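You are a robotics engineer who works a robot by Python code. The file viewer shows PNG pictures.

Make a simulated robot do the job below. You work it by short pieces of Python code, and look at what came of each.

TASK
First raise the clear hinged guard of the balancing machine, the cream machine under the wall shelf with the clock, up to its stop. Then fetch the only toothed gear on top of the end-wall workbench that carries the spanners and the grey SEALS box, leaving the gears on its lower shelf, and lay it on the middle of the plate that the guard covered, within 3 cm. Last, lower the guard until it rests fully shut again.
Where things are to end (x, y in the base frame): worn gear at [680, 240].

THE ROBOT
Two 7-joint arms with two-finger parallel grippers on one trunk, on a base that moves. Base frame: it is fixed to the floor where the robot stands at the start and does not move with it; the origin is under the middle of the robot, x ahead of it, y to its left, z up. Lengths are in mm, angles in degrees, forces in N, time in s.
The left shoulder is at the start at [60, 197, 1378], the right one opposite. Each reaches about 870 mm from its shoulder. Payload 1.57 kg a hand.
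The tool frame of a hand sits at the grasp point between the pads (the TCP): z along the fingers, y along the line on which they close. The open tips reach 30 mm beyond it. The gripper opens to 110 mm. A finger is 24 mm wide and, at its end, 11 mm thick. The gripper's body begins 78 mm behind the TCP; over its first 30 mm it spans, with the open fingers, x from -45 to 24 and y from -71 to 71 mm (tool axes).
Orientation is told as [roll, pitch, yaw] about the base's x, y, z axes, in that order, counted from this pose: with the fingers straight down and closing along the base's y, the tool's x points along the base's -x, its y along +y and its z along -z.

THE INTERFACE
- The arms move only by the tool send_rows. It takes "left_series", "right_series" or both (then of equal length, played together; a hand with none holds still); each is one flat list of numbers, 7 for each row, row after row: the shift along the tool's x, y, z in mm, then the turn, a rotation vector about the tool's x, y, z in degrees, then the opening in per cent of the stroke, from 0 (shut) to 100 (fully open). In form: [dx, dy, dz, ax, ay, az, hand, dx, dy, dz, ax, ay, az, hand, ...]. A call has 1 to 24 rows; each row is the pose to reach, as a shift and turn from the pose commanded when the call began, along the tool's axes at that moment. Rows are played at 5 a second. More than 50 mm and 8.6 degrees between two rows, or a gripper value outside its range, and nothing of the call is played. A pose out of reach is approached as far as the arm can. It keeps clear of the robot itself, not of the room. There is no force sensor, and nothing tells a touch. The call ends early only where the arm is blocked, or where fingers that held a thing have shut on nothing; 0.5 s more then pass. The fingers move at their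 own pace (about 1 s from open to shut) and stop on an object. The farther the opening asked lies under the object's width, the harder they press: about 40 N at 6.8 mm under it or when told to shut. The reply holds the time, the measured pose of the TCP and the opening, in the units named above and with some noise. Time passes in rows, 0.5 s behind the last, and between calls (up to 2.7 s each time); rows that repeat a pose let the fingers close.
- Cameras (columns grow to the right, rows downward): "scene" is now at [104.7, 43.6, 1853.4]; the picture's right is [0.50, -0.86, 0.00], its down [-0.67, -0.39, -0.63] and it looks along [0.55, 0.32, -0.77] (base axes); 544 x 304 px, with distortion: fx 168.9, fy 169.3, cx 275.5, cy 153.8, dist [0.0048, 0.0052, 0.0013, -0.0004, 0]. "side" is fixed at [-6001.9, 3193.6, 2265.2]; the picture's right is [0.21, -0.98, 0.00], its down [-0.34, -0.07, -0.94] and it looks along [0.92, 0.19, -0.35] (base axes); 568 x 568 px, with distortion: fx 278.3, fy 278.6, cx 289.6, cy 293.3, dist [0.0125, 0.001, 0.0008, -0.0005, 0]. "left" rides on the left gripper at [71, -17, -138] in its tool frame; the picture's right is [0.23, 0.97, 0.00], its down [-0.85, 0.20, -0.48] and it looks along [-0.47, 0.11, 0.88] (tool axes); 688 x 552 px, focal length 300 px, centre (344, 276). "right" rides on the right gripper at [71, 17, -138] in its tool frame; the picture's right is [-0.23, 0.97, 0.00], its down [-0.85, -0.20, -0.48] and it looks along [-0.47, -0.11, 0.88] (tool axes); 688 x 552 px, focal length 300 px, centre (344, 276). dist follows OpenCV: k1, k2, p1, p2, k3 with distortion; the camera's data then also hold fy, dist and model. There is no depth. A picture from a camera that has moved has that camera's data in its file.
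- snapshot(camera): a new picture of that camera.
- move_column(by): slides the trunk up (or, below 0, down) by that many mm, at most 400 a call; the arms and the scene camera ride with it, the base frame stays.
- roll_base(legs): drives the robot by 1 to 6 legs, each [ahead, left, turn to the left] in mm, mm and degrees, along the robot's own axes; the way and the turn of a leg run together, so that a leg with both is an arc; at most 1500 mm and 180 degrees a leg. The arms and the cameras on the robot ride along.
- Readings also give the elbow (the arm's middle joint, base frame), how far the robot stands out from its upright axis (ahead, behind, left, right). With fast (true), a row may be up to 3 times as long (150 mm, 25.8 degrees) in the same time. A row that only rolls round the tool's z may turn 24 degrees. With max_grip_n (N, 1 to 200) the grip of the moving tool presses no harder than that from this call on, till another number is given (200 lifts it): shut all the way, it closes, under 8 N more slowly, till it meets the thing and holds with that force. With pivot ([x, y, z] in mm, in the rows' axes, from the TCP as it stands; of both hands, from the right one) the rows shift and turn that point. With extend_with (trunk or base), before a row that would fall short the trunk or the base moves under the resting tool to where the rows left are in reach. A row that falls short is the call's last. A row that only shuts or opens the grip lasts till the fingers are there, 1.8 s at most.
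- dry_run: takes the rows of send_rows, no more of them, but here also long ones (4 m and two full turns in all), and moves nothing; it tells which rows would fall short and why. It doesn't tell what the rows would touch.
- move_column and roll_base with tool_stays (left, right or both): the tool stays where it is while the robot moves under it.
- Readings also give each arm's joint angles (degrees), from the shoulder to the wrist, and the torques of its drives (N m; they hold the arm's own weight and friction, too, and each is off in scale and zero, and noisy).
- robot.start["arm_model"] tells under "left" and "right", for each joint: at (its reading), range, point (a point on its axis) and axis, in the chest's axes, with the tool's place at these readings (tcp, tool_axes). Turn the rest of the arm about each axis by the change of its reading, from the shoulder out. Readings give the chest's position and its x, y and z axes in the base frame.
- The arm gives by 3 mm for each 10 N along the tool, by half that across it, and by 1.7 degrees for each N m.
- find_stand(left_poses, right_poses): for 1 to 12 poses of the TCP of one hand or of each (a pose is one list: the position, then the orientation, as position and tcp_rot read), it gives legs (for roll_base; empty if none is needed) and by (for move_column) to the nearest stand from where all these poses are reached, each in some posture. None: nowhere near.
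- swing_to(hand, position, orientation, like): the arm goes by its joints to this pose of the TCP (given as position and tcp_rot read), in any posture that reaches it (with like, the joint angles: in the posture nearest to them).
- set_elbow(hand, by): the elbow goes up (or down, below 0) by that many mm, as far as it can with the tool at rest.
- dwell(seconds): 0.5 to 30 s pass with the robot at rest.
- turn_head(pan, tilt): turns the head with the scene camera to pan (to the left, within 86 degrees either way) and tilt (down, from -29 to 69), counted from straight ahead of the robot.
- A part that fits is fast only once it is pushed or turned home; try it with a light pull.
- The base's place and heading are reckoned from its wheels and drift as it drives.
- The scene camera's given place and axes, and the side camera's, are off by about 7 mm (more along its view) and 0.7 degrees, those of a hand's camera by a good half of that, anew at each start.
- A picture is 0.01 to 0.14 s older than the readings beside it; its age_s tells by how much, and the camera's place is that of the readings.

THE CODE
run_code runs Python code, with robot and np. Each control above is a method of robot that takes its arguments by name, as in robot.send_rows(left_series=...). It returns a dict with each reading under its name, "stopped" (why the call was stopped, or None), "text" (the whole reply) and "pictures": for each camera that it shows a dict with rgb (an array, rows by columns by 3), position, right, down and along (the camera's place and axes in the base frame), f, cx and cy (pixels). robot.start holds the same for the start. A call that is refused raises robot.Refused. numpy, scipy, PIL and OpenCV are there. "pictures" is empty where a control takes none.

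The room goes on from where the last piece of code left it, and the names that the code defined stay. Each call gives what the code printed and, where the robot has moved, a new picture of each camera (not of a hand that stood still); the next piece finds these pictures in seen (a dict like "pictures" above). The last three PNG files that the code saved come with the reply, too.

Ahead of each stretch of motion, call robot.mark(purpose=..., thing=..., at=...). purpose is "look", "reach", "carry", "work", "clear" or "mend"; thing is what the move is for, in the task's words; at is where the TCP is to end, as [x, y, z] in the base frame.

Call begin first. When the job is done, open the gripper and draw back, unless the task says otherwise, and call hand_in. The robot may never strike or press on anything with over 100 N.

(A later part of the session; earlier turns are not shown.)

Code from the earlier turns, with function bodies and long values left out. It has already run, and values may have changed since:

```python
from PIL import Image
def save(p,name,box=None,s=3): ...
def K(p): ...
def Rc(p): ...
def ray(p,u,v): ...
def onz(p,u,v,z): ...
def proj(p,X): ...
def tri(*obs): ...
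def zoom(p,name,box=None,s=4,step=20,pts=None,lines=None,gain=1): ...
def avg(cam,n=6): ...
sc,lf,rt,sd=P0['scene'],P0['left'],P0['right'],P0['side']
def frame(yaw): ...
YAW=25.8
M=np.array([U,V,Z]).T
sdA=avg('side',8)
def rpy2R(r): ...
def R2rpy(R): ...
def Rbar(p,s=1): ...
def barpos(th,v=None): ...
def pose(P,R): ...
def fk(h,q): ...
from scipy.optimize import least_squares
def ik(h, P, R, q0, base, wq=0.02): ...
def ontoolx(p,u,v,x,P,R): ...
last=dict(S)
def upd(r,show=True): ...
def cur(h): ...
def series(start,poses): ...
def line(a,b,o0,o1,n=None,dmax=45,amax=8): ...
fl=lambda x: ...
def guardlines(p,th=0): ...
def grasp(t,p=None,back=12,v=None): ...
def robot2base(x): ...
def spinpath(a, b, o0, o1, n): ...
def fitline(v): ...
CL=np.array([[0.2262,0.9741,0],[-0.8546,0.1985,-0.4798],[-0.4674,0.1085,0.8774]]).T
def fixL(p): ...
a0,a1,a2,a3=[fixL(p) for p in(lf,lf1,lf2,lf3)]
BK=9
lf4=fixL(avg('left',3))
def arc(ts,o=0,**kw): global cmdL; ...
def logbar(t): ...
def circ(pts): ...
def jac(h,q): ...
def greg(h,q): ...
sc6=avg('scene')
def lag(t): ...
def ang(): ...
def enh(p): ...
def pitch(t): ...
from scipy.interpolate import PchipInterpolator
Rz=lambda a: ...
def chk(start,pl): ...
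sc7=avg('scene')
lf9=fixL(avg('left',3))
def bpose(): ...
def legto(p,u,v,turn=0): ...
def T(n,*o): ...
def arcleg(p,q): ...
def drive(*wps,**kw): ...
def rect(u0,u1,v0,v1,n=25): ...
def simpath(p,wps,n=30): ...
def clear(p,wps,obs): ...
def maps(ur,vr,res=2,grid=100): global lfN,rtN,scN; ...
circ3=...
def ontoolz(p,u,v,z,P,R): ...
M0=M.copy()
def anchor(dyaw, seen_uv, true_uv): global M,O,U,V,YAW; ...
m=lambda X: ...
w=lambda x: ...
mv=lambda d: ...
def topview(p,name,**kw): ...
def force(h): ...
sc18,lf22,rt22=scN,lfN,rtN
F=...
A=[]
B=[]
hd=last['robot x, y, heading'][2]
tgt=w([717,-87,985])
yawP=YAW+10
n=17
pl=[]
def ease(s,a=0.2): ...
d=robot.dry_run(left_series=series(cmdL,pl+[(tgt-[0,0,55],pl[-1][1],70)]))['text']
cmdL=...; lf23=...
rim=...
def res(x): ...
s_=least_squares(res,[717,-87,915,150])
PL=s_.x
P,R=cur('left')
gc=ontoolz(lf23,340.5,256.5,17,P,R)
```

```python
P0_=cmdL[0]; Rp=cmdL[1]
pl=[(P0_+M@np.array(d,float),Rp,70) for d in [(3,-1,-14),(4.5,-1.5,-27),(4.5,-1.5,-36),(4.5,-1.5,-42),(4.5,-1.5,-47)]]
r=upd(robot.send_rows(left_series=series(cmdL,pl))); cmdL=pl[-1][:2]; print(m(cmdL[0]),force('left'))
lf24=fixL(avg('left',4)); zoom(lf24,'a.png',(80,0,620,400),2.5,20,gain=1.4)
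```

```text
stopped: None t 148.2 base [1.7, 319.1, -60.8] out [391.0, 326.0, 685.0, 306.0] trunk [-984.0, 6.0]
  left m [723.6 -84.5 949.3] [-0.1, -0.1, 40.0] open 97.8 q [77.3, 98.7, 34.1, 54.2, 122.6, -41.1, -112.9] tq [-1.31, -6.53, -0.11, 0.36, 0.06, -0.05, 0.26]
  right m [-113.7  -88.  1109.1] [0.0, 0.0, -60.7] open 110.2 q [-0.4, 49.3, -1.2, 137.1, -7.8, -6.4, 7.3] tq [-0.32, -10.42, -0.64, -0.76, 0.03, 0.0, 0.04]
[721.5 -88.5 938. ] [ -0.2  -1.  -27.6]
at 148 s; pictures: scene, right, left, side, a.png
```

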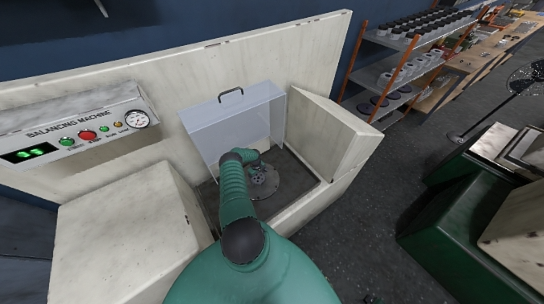

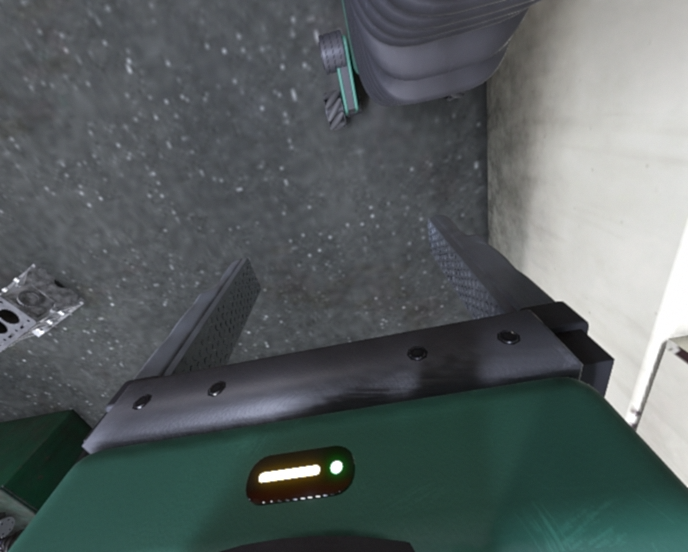

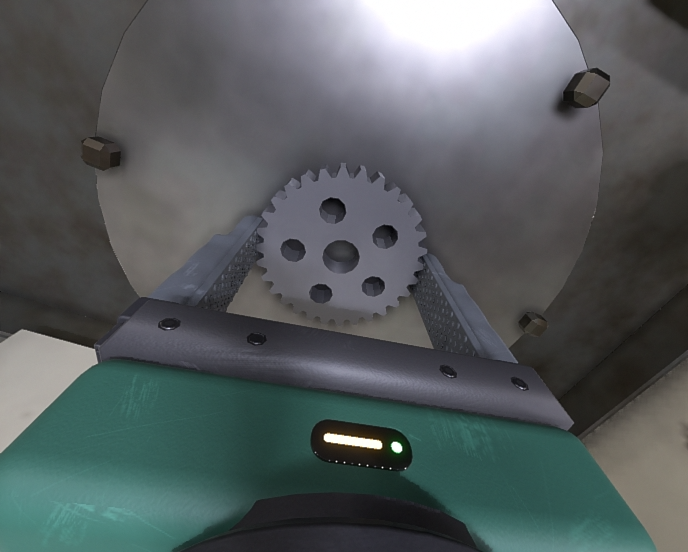

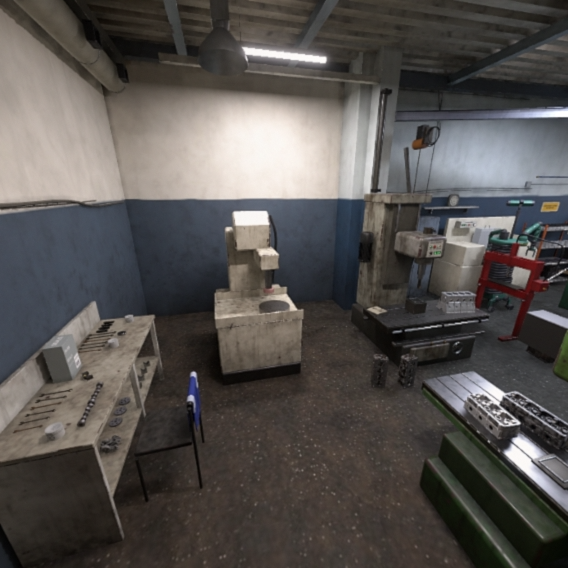

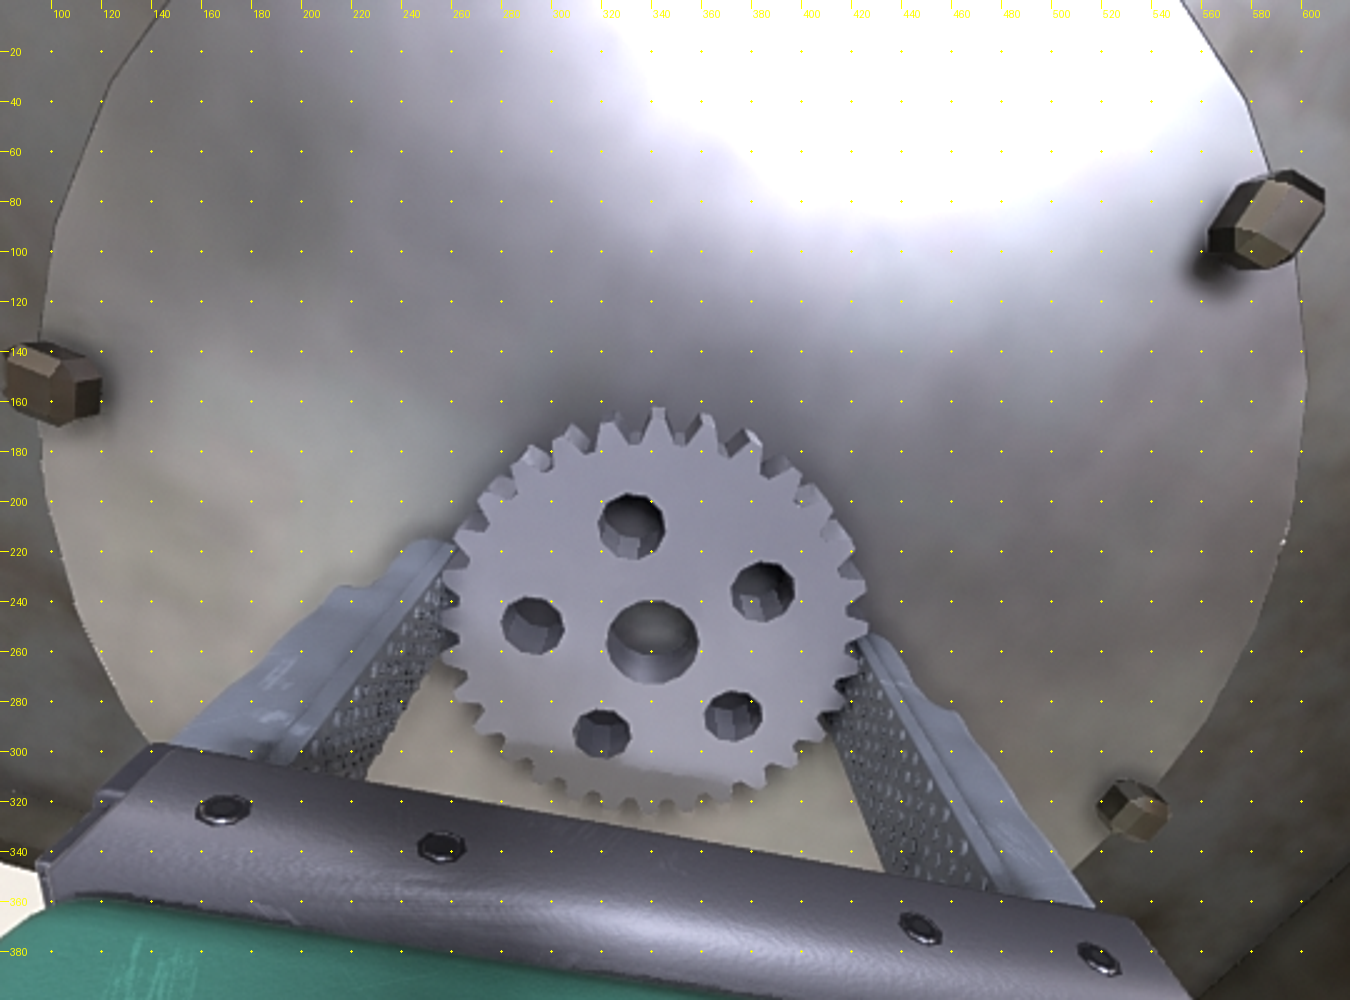

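```python
rp=[(147,0),(124,31),(102,89),(97,195),(108,240),(123,275),(139,296),(553,0),(578,40),(602,152),(597,200),(584,246),(564,285),(510,346)]
c,rr=circ([m(onz(lf24,*q,917))[:2] for q in rp]); gpos=m(onz(lf24,340.5,256.5,931)); print('plate',c,rr,'gear',gpos,np.linalg.norm(gpos[:2]-c))
assert np.linalg.norm(gpos[:2]-c)<12
H=np.array([946.,1028.]); B0=np.array([438.5,977.]); VB=-87
c0=cmdL[0]; g2=grasp(86.3,p=36,back=60); print(m(g2[0]))
st=m(c0)+[0,0,55]
W=np.array([list(st)+[90,80,100],[700,-88,1080,90,74,75],[645,-87,1220,83,55,40],[615,-87,1400,66,28,30],[690,-87,1540,48,7,30],list(m(g2[0]))+[36,0,30]])
s=np.r_[0,np.cumsum(np.linalg.norm(np.diff(W[:,:3],axis=0),axis=1))]; f=PchipInterpolator(s/s[-1],W)
ss=list(np.arange(1,17)/16.4)+[1]
pl=[(c0+[0,0,11.5],Rp,70),(c0+[0,0,11.5],Rp,100),(c0+[0,0,26],Rp,100),(c0+[0,0,55],Rp,100)]+[(w(x[:3]),Rbar(x[3],-1)@Rz(x[4]),float(np.clip(x[5],0,100))) for x in f(ss)]
chk(cmdL,pl)
q=np.array(last['left_joint angles']); cp=last['chest position']; base=(cp[0],cp[1],hd,cp[2])
for p,R,o in pl[::2]:
    q,e,pts=ik('left',p,R,q,base); print(m(p),'el',m(pts[3]),'wr',m(pts[5]),q,round(e,1))
d=robot.dry_run(left_series=series(cmdL,pl))['text'];print(d)
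if d.startswith('every'):
    robot.mark(purpose='clear',thing='toothed gear',at=fl(pl[1][0]))
    r=upd(robot.send_rows(left_series=series(cmdL,pl[:2]))); cmdL=pl[1][:2]
    if r['left_opening']>107 and not r['stopped']:
        robot.mark(purpose='reach',thing='handle of the clear hinged guard',at=fl(grasp(86.3,p=36,back=BK)[0]))
        r=upd(robot.send_rows(left_series=series(cmdL,pl[2:]))); cmdL=pl[-1][:2]
        lf25=fixL(avg('left',4)); sc20=avg('scene')
        zoom(lf25,'a.png',(200,40,560,400),3,20,lines=[proj(lf25,[w(barpos(86.3,-130)),w(barpos(86.3,-40))])])
        zoom(sc20,'b.png',(170,70,340,230),7,10,gain=1.3)
```

```text
plate [723.1 -81. ] 147.08676117430028 gear [724.1 -84.6 931. ] 3.7462762693084155
[ 813.8  -87.  1566.4]
max step 49.26872839585814 8.085725496026821 21
[721.5 -88.5 949.5] el [ 572.9   79.2 1408.7] wr [ 721.5  -88.6 1192.5] [  76.6   99.6   34.7   52.2  123.   -42.2 -113.9] 0.0
[721.5 -88.5 964. ] el [ 577.7   82.5 1423.9] wr [ 721.5  -88.6 1207. ] [  77.4   96.7   34.4   55.9  122.9  -42.  -112.4] 0.0
[ 712.2  -88.3 1035.3] el [ 588.3   95.8 1496.8] wr [ 712.2  -88.4 1278.3] [  80.1   83.2   33.9   72.4  123.2  -41.6 -103.8] 0.0
[ 686.1  -87.7 1117.4] el [ 576.8  105.7 1580.1] wr [ 683.   -87.8 1360.4] [ 81.6  67.7  34.4  89.  125.9 -40.7 -90.5] 0.0
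[ 651.8  -87.  1197.1] el [ 533.9  104.3 1665.7] wr [ 628.6  -87.2 1439. ] [ 79.7  50.1  33.5 105.2 128.2 -36.8 -71.3] 0.0
[ 630.7  -87.  1281.3] el [ 470.7  110.8 1732.8] wr [ 581.   -87.1 1519.1] [ 78.3  33.3  35.  114.7 133.3 -37.2 -56.9] 0.0
[ 616.6  -87.  1367.6] el [ 393.2  123.5 1778.1] wr [ 531.6  -87.1 1595.3] [ 76.7  16.8  36.7 119.7 138.8 -40.  -44.2] 0.0
[ 626.6  -87.  1453.6] el [ 334.4  137.4 1795.6] wr [ 505.9  -87.1 1664.5] [ 76.2   5.3  37.  117.4 142.1 -45.  -35.5] 0.0
[ 676.8  -87.  1530.8] el [ 324.9  141.3 1797.3] wr [ 521.1  -87.1 1717.4] [ 76.9   3.2  35.3 108.9 137.1 -48.1 -26.7] 0.0
[ 746.   -87.  1559.1] el [ 356.6  134.3 1790.8] wr [ 563.9  -87.1 1720. ] [ 76.1   9.1  31.6 102.1 124.3 -45.6 -16.2] 0.0
[ 813.8  -87.  1566.4] el [ 398.   123.7 1776.3] wr [ 617.2  -87.1 1709.3] [ 75.1  17.2  27.7  93.9 114.5 -42.8 -11.2] 0.0
every row is in reach
stopped: None t 149.0 base [1.8, 319.0, -60.8] out [393.0, 327.0, 686.0, 306.0] trunk [-984.0, 6.0]
  left m [723.4 -87.  950.6] [-0.3, 0.0, 39.9] open 109.5 q [77.7, 97.6, 33.8, 56.2, 122.3, -40.3, -111.9] tq [2.24, -14.94, 1.23, -1.27, -0.25, -1.34, 0.01]
  right m [-111.1  -89.1 1109.3] [-0.1, 0.1, -60.8] open 110.2 q [-0.2, 49.1, -1.2, 137.3, -7.8, -6.4, 7.2] tq [0.83, -10.62, -0.48, -0.19, -0.1, -0.16, -0.03]
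stopped: None t 153.3 base [1.7, 319.1, -60.8] out [404.0, 327.0, 764.0, 306.0] trunk [-984.0, 6.0]
  left m [ 814.4  -81.9 1561.9] [-53.9, 0.0, 120.1] open 32.6 q [74.3, 14.7, 25.4, 96.8, 115.6, -41.1, -10.8] tq [-0.84, -12.78, 1.06, -6.49, -0.82, 0.45, 0.07]
  right m [-111.1  -88.8 1109.4] [-0.1, 0.1, -60.8] open 110.2 q [-0.2, 49.2, -1.2, 137.2, -7.9, -6.4, 7.2] tq [0.12, -10.09, -0.83, -0.33, 0.0, -0.14, -0.01]
at 153 s; pictures: scene, right, left, side, a.png, b.png
```

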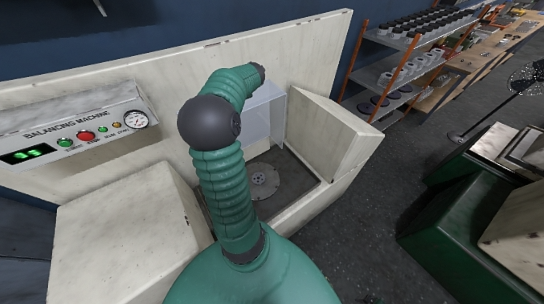

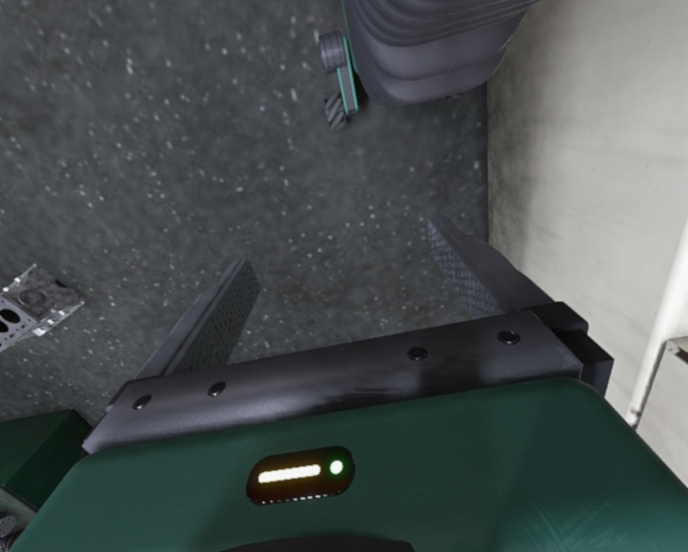

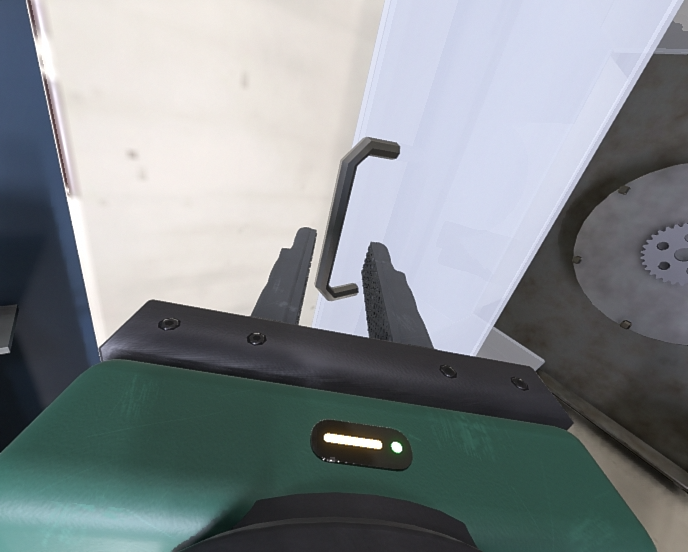

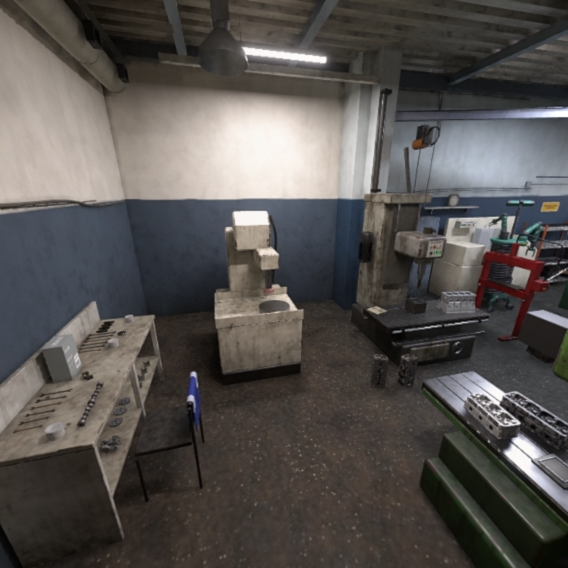

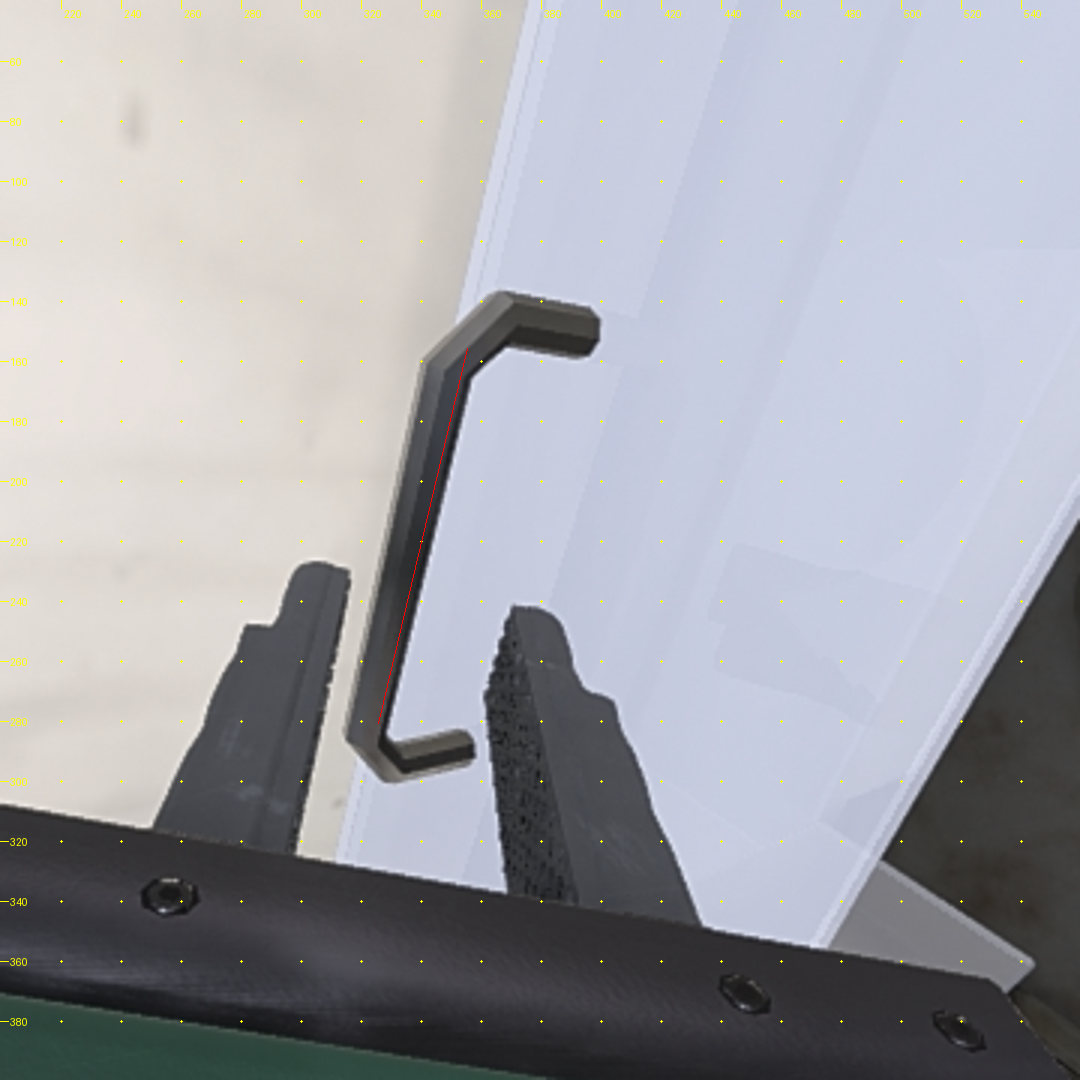

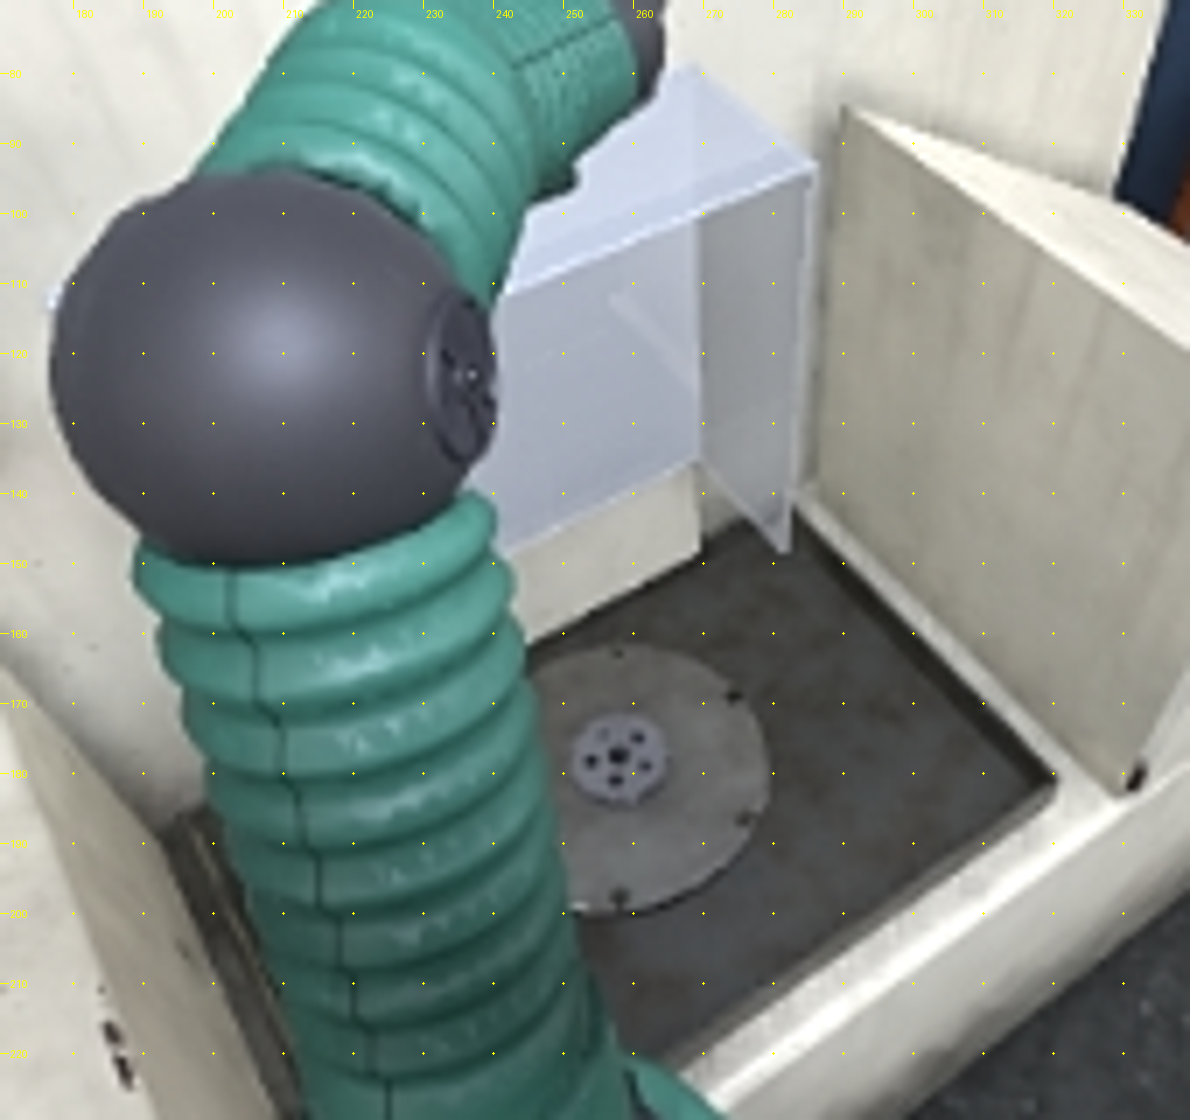

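```python
rs=robot.snapshot(camera='left'); print({k:v for k,v in rs.items() if k not in('pictures','text')})
Rt=Rc(lf25)@CL.T; Pt=np.array(lf25['position'])-Rt@[71,-13.8,-138]; print(m(Pt),m(cmdL[0]))
for z in (55,60,65,70):
    a_,b_=ontoolz(lf25,348.5,162.5,z,Pt,Rt),ontoolz(lf25,322,284.5,z,Pt,Rt); print(z,a_,b_,np.linalg.norm(a_-b_),m(Pt+Rt@(a_+b_)/2))
R3=Rc(a3)@CL.T;P3=np.array(a3['position'])-R3@[71,-13.8,-138]
print('ref',np.linalg.norm(ontoolz(a3,354,177,61,P3,R3)-ontoolz(a3,326.5,298,61,P3,R3)),ontoolz(a3,354,177,61,P3,R3))
print('gear vs bolts',m(onz(sc20,258,177.7,932)),(m(onz(sc20,258,197.3,920))+m(onz(sc20,258,162.7,920)))/2)
def pitch(t): return float(np.interp(t,[0,25,45,70,86],[42,58,56,41,36]))
ts=[84.5,81,76.5,71.5,66.5,61.5,56.5,51.5,46.5,41.5,36.5,31.5,26.5,21.5,16.5,12,8,5,2.5,1,0]
print(robot.dry_run(left_series=series(cmdL,[(*grasp(t,back=BK),0) for t in [86.3]+ts]+[(*grasp(0,back=70),30)]))['text'])
```

```text
{'stopped': None, 'taken': ''}
[ 815.   -80.4 1563.2] [ 813.8  -87.  1566.4]
55 [45.4 -5.  55. ] [-42.5  -4.3  55. ] 87.91620399689204 [ 862.2  -81.5 1534.5]
60 [44.7 -4.8 60. ] [-45.5  -4.   60. ] 90.19363188953837 [ 866.1  -79.7 1531.4]
65 [44.  -4.6 65. ] [-48.4  -3.8  65. ] 92.47105978218465 [ 870.   -77.9 1528.3]
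70 [43.4 -4.4 70. ] [-51.4  -3.5  70. ] 94.74848767483098 [ 873.8  -76.1 1525.1]
ref 94.20844618166393 [36.8  0.7 61. ]
gear vs bolts [715.2 -93.2 932. ] [714.4 -91.6 920. ]
every row is in reach
at 153 s; pictures: scene, side
```

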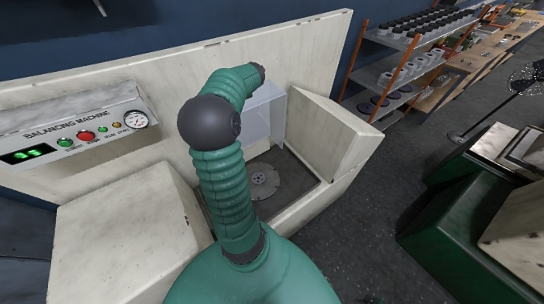

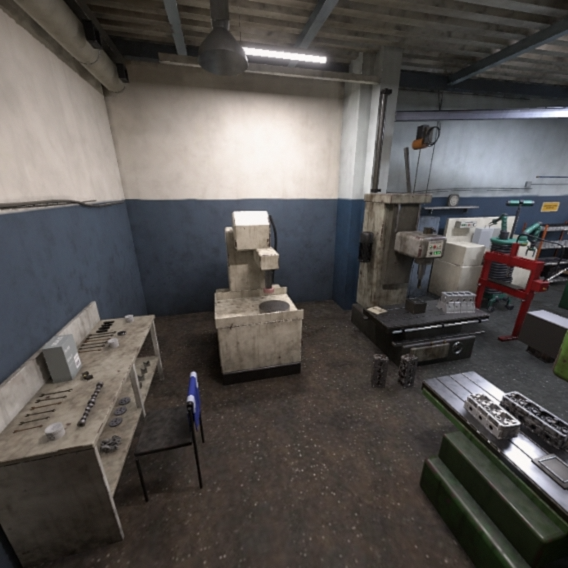

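```python
H=np.array([951.,1030.]); B0=np.array([443.5,979.])
g=grasp(86.3,back=BK); print(series(cmdL,[(*g,0)]))
pl=line(cmdL,g,30,28,n=3)+[(*g,0)]
r=upd(robot.send_rows(left_series=series(cmdL,pl),max_grip_n=20)); cmdL=g; print(m(g[0]),force('left'))
lf26=fixL(avg('left',3)); zoom(lf26,'a.png',(200,40,480,380),3,20)
```

```text
[-6.609993452490887e-14, -4.5569602502120485, 53.869514467289854, 0.0, -2.6397121052766744e-16, 3.633252016951713e-16, 0.0]
stopped: None t 156.1 base [1.7, 319.1, -60.8] out [403.0, 327.0, 805.0, 306.0] trunk [-984.0, 6.0]
  left m [ 860.8  -82.  1535. ] [-53.7, 0.0, 120.0] open 11.9 q [76.9, 23.7, 26.5, 90.0, 110.7, -39.8, -10.5] tq [0.28, -18.39, 1.99, -9.61, -1.72, 1.34, 0.18]
  right m [-111.   -88.9 1109.4] [-0.1, 0.1, -60.7] open 110.2 q [-0.3, 49.1, -1.2, 137.3, -7.8, -6.4, 7.3] tq [0.26, -10.64, -0.48, -0.58, -0.02, -0.13, 0.02]
[ 860.1  -87.  1538.4] [-0.1 -0.2  3.9]
at 156 s; pictures: scene, left, side, a.png
```

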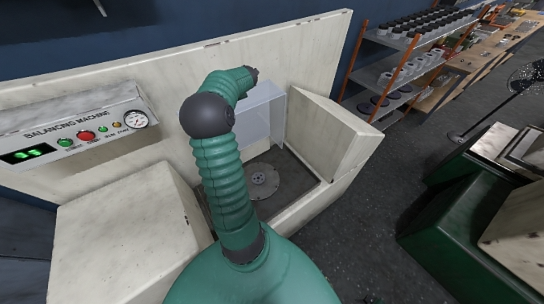

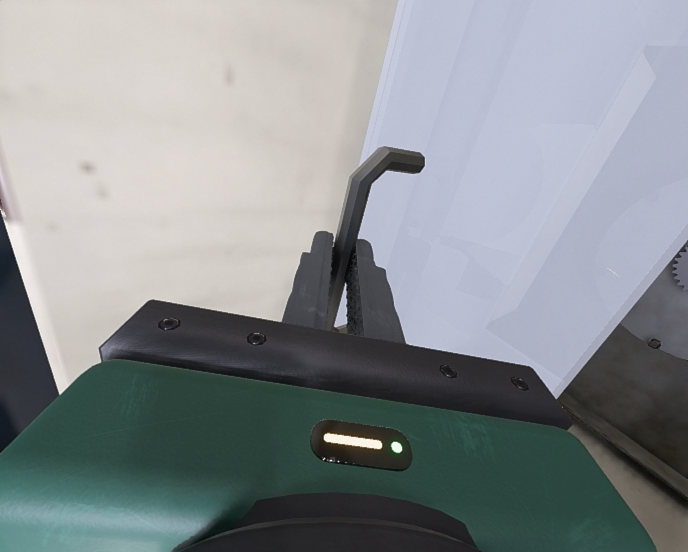

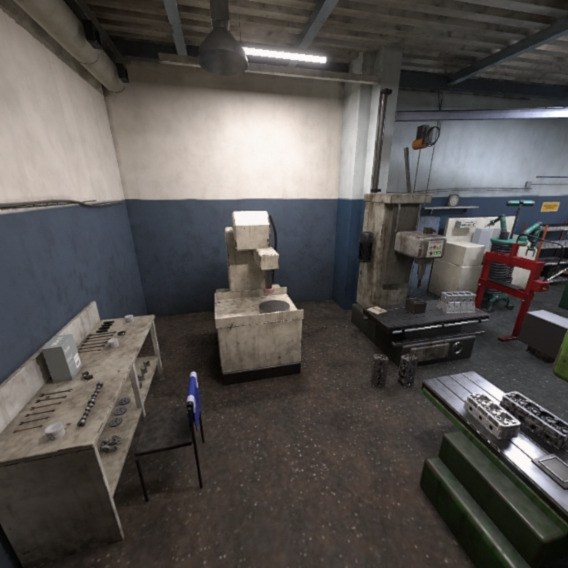

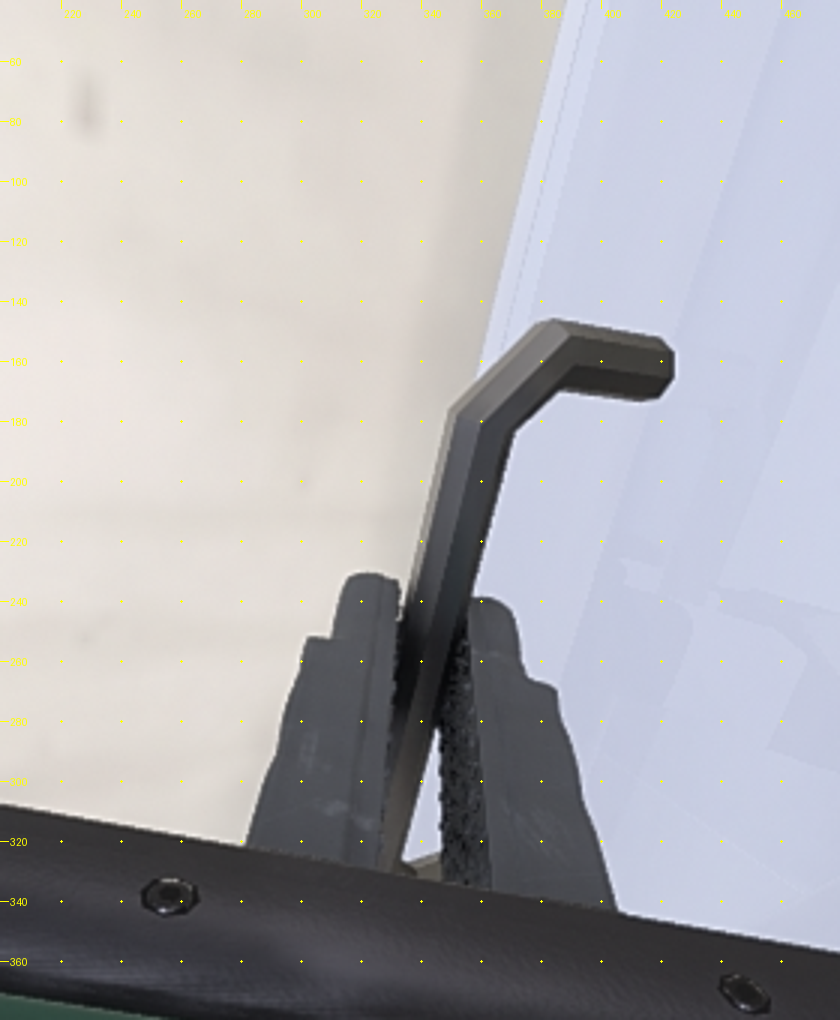

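```python
H=np.array([951.,1028.5]); B0=np.array([443.,977.5])
robot.mark(purpose='work',thing='clear hinged guard',at=fl(grasp(0,back=BK)[0]))
r=arc(ts[:-1]+[0,-0.7]); print(force('left'),ang())
lf27=fixL(avg('left',3)); zoom(lf27,'a.png',None,1.6,40); zoom(lf4,'b.png',None,1.6,40)
```

```text
stopped: None t 160.9 base [1.7, 319.0, -60.8] out [424.0, 326.0, 378.0, 306.0] trunk [-984.0, 6.0]
  left m [434.8 -81.8 983.2] [-48.3, 0.2, 119.8] open 11.9 q [18.5, 94.7, 18.9, 106.7, 66.5, -73.6, 105.1] tq [-0.46, -9.91, 3.35, 0.17, -0.7, 2.04, 0.29]
  right m [-113.7  -86.3 1107.5] [0.1, -0.1, -60.7] open 110.2 q [-0.3, 49.1, -1.1, 137.3, -6.9, -6.5, 6.4] tq [0.2, -10.1, -0.92, -1.03, -0.03, -0.06, -0.02]
err [-70.1 -42.4   5.9] radial 69.0 tang 13.7 rot [ 0.3  0.1 -0.2]
[  0.   -2.4 -18. ] -0.014996817703871679
at 161 s; pictures: scene, right, left, side, a.png, b.png
```

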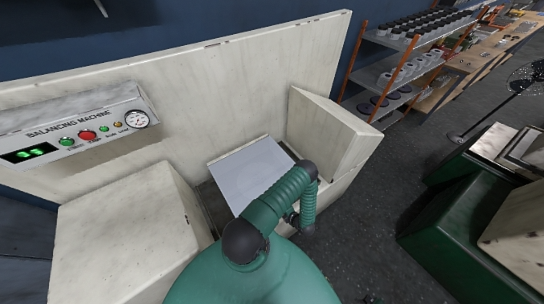

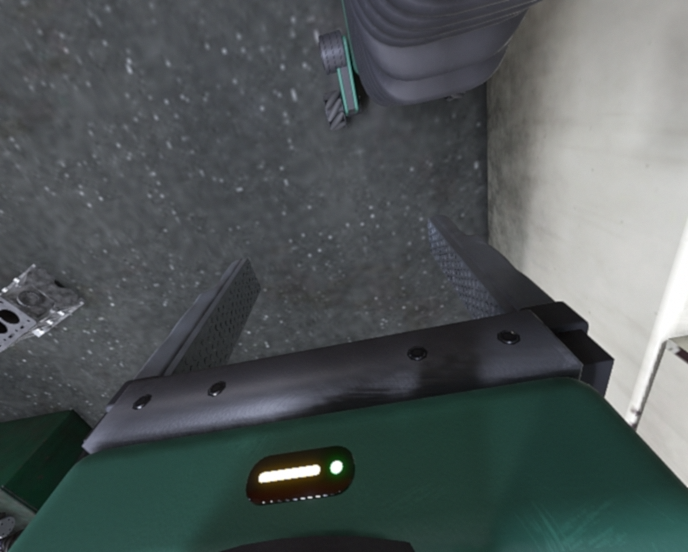

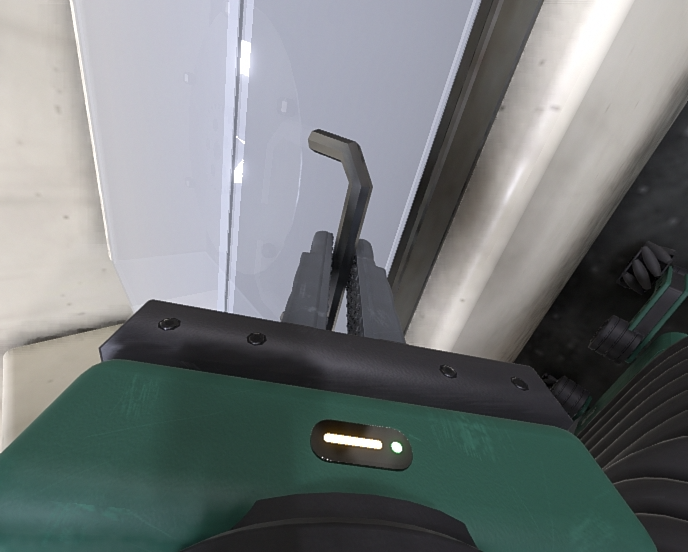

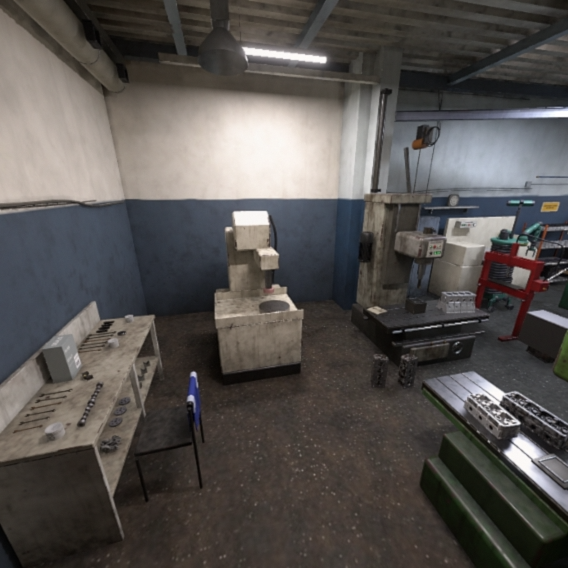

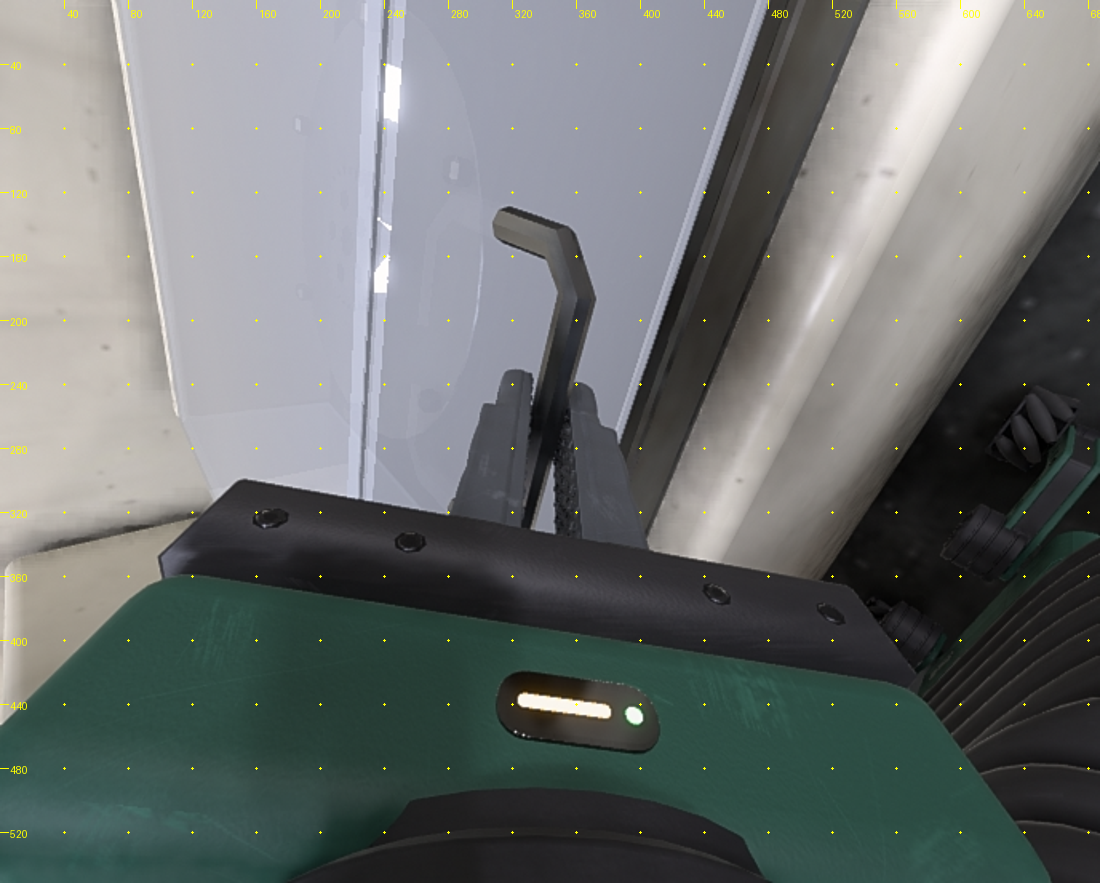

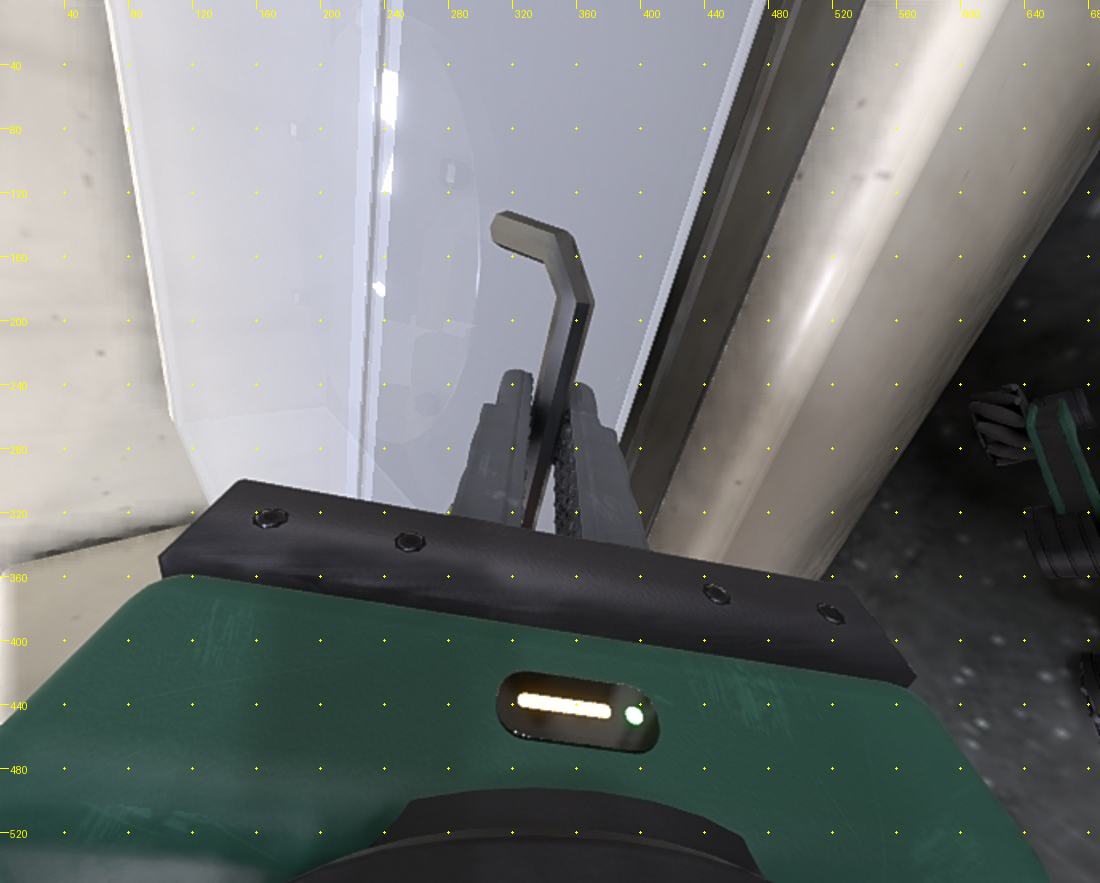

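```python
g=grasp(-0.1,back=BK)
pl=[(*g,0),(*g,28),(*grasp(-0.1,back=28),28),(*grasp(-0.1,back=58),30)]
endp=(w([320,-87,1130]),Rbar(75,-1))
pl+=line(pl[-1][:2],endp,30,100,n=5)
chk(cmdL,pl); d=robot.dry_run(left_series=series(cmdL,pl))['text'];print(d)
if d.startswith('every'):
    robot.mark(purpose='clear',thing='clear hinged guard',at=fl(endp[0]))
    r=upd(robot.send_rows(left_series=series(cmdL,pl))); cmdL=endp
    lf28=fixL(avg('left',6)); sc21=avg('scene',10)
    zoom(lf28,'a.png',None,1.8,40,lines=[proj(lf28,[w(barpos(0,-130)),w(barpos(0,-40))])])
    q=dict(sc21); a_=np.asarray(sc21['rgb']); mu=a_[165:180,240:260].mean((0,1)); q['rgb']=128+(a_-mu)*7
    zoom(q,'b.png',(195,125,315,225),8,10,lines=[proj(sc21,circ3([715,-93],50,932))])
```

```text
max step 30.000000000000007 6.600000000000014 9
every row is in reach
stopped: None t 163.4 base [1.7, 319.1, -60.8] out [410.0, 326.0, 431.0, 306.0] trunk [-984.0, 6.0]
  left m [ 319.2  -84.5 1128.3] [-15.0, 0.1, 119.8] open 110.2 q [38.5, 62.2, 43.6, 139.4, 75.3, -54.7, 95.9] tq [-0.23, -11.34, 5.27, 0.18, 0.04, -0.36, -0.02]
  right m [-110.5  -88.3 1109.5] [-0.1, 0.1, -60.7] open 110.2 q [-0.2, 48.9, -1.1, 137.4, -6.9, -6.3, 6.4] tq [0.2, -10.34, -0.91, -0.62, -0.04, -0.09, 0.05]
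at 163 s; pictures: scene, right, left, side, a.png, b.png
```

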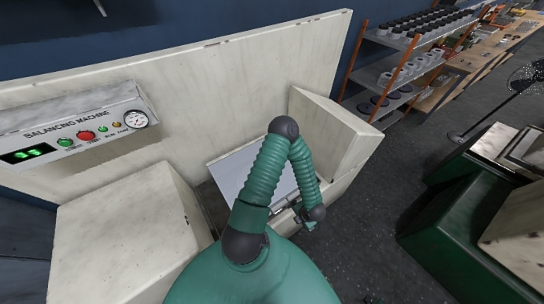

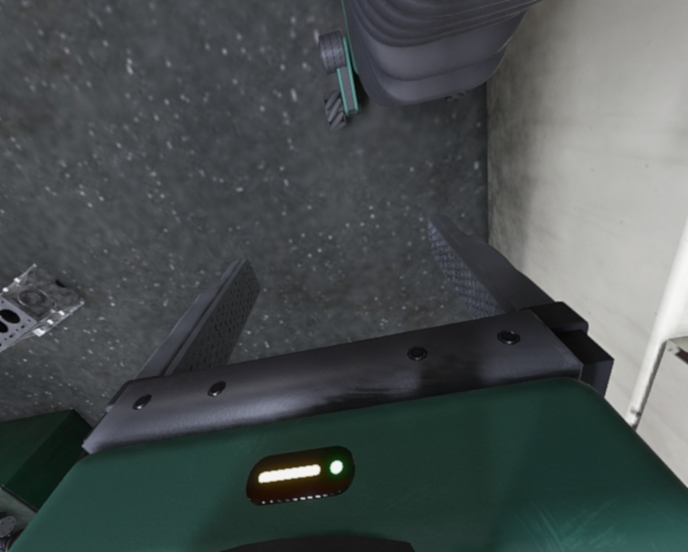

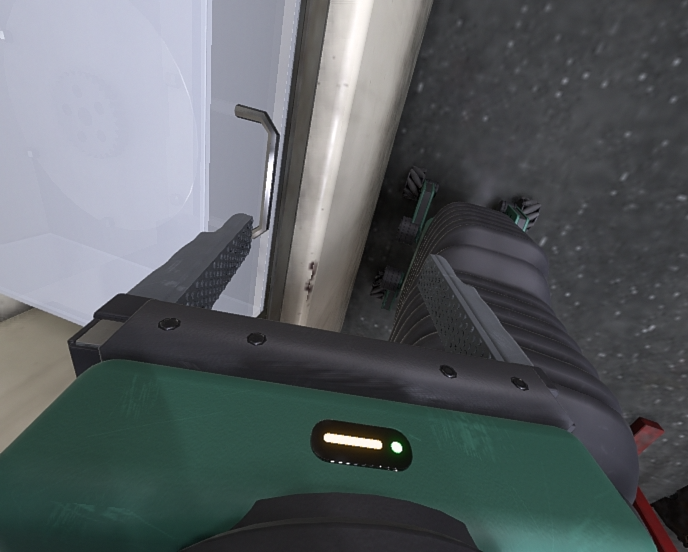

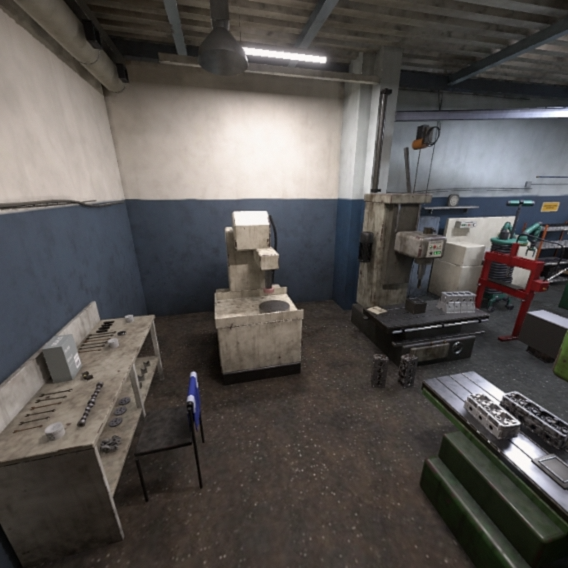

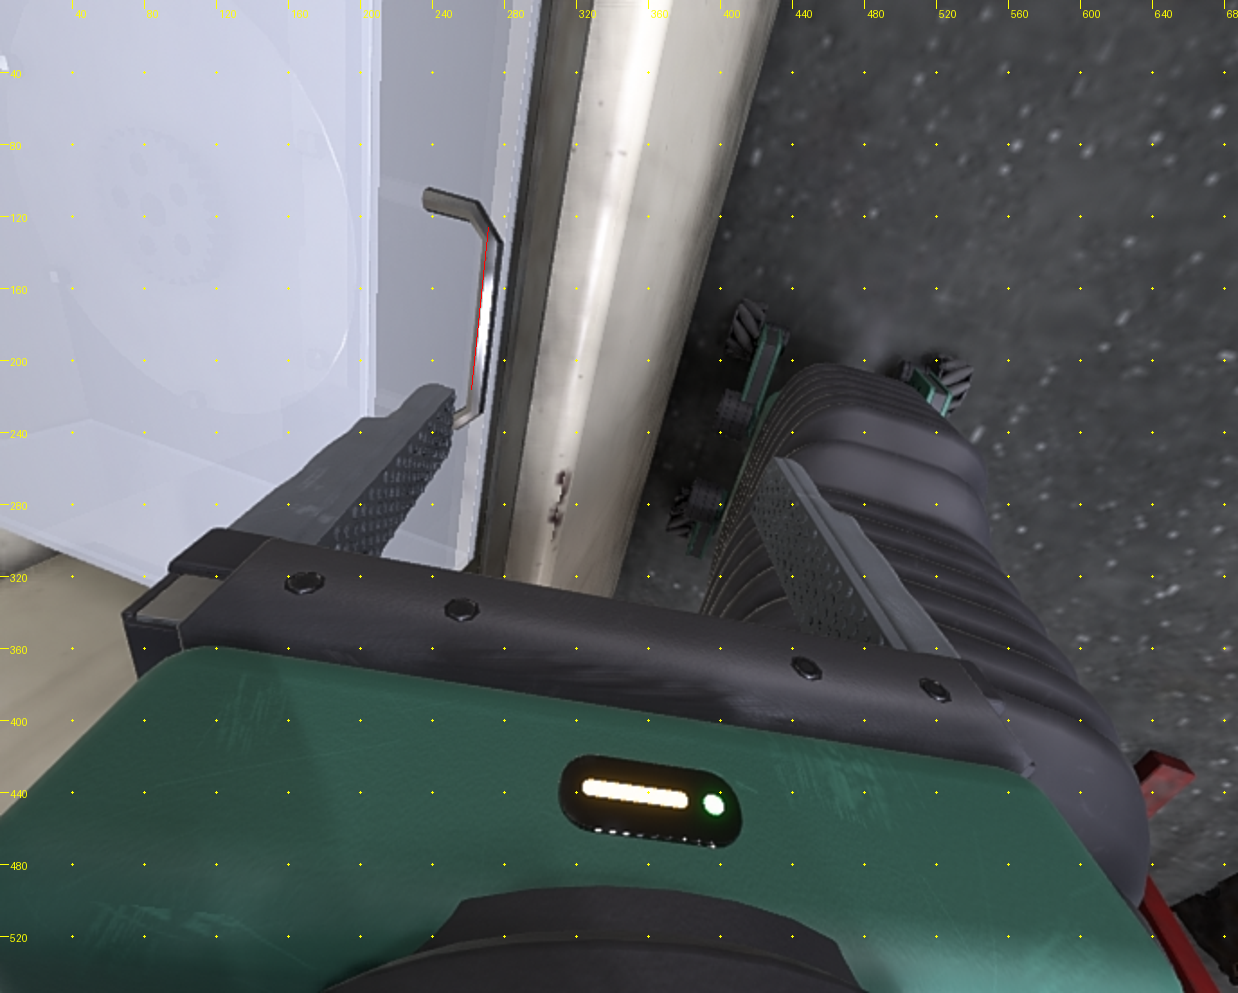

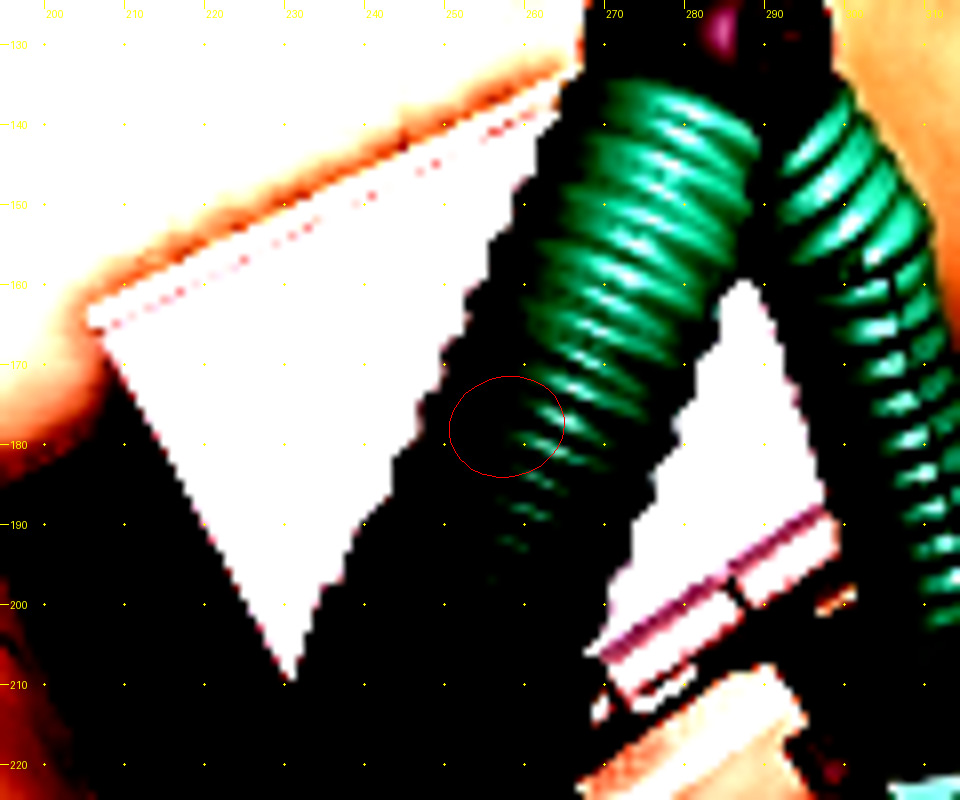

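```python
sdC=avg('side',8)
a_=np.asarray(sdA['rgb']);b_=np.asarray(sdC['rgb']); b_=b_*a_.mean()/b_.mean()
Image.fromarray(np.clip(np.abs(a_-b_)*5,0,255).astype(np.uint8)).resize((1136,1136)).save('a.png')
gm=m(onz(lf28,88,113,932)); print(gm,(M0@gm)[:2])
```

```text
[715.6 -82.3 932. ] [680.1 237.3]
at 163 s; pictures: a.png
```

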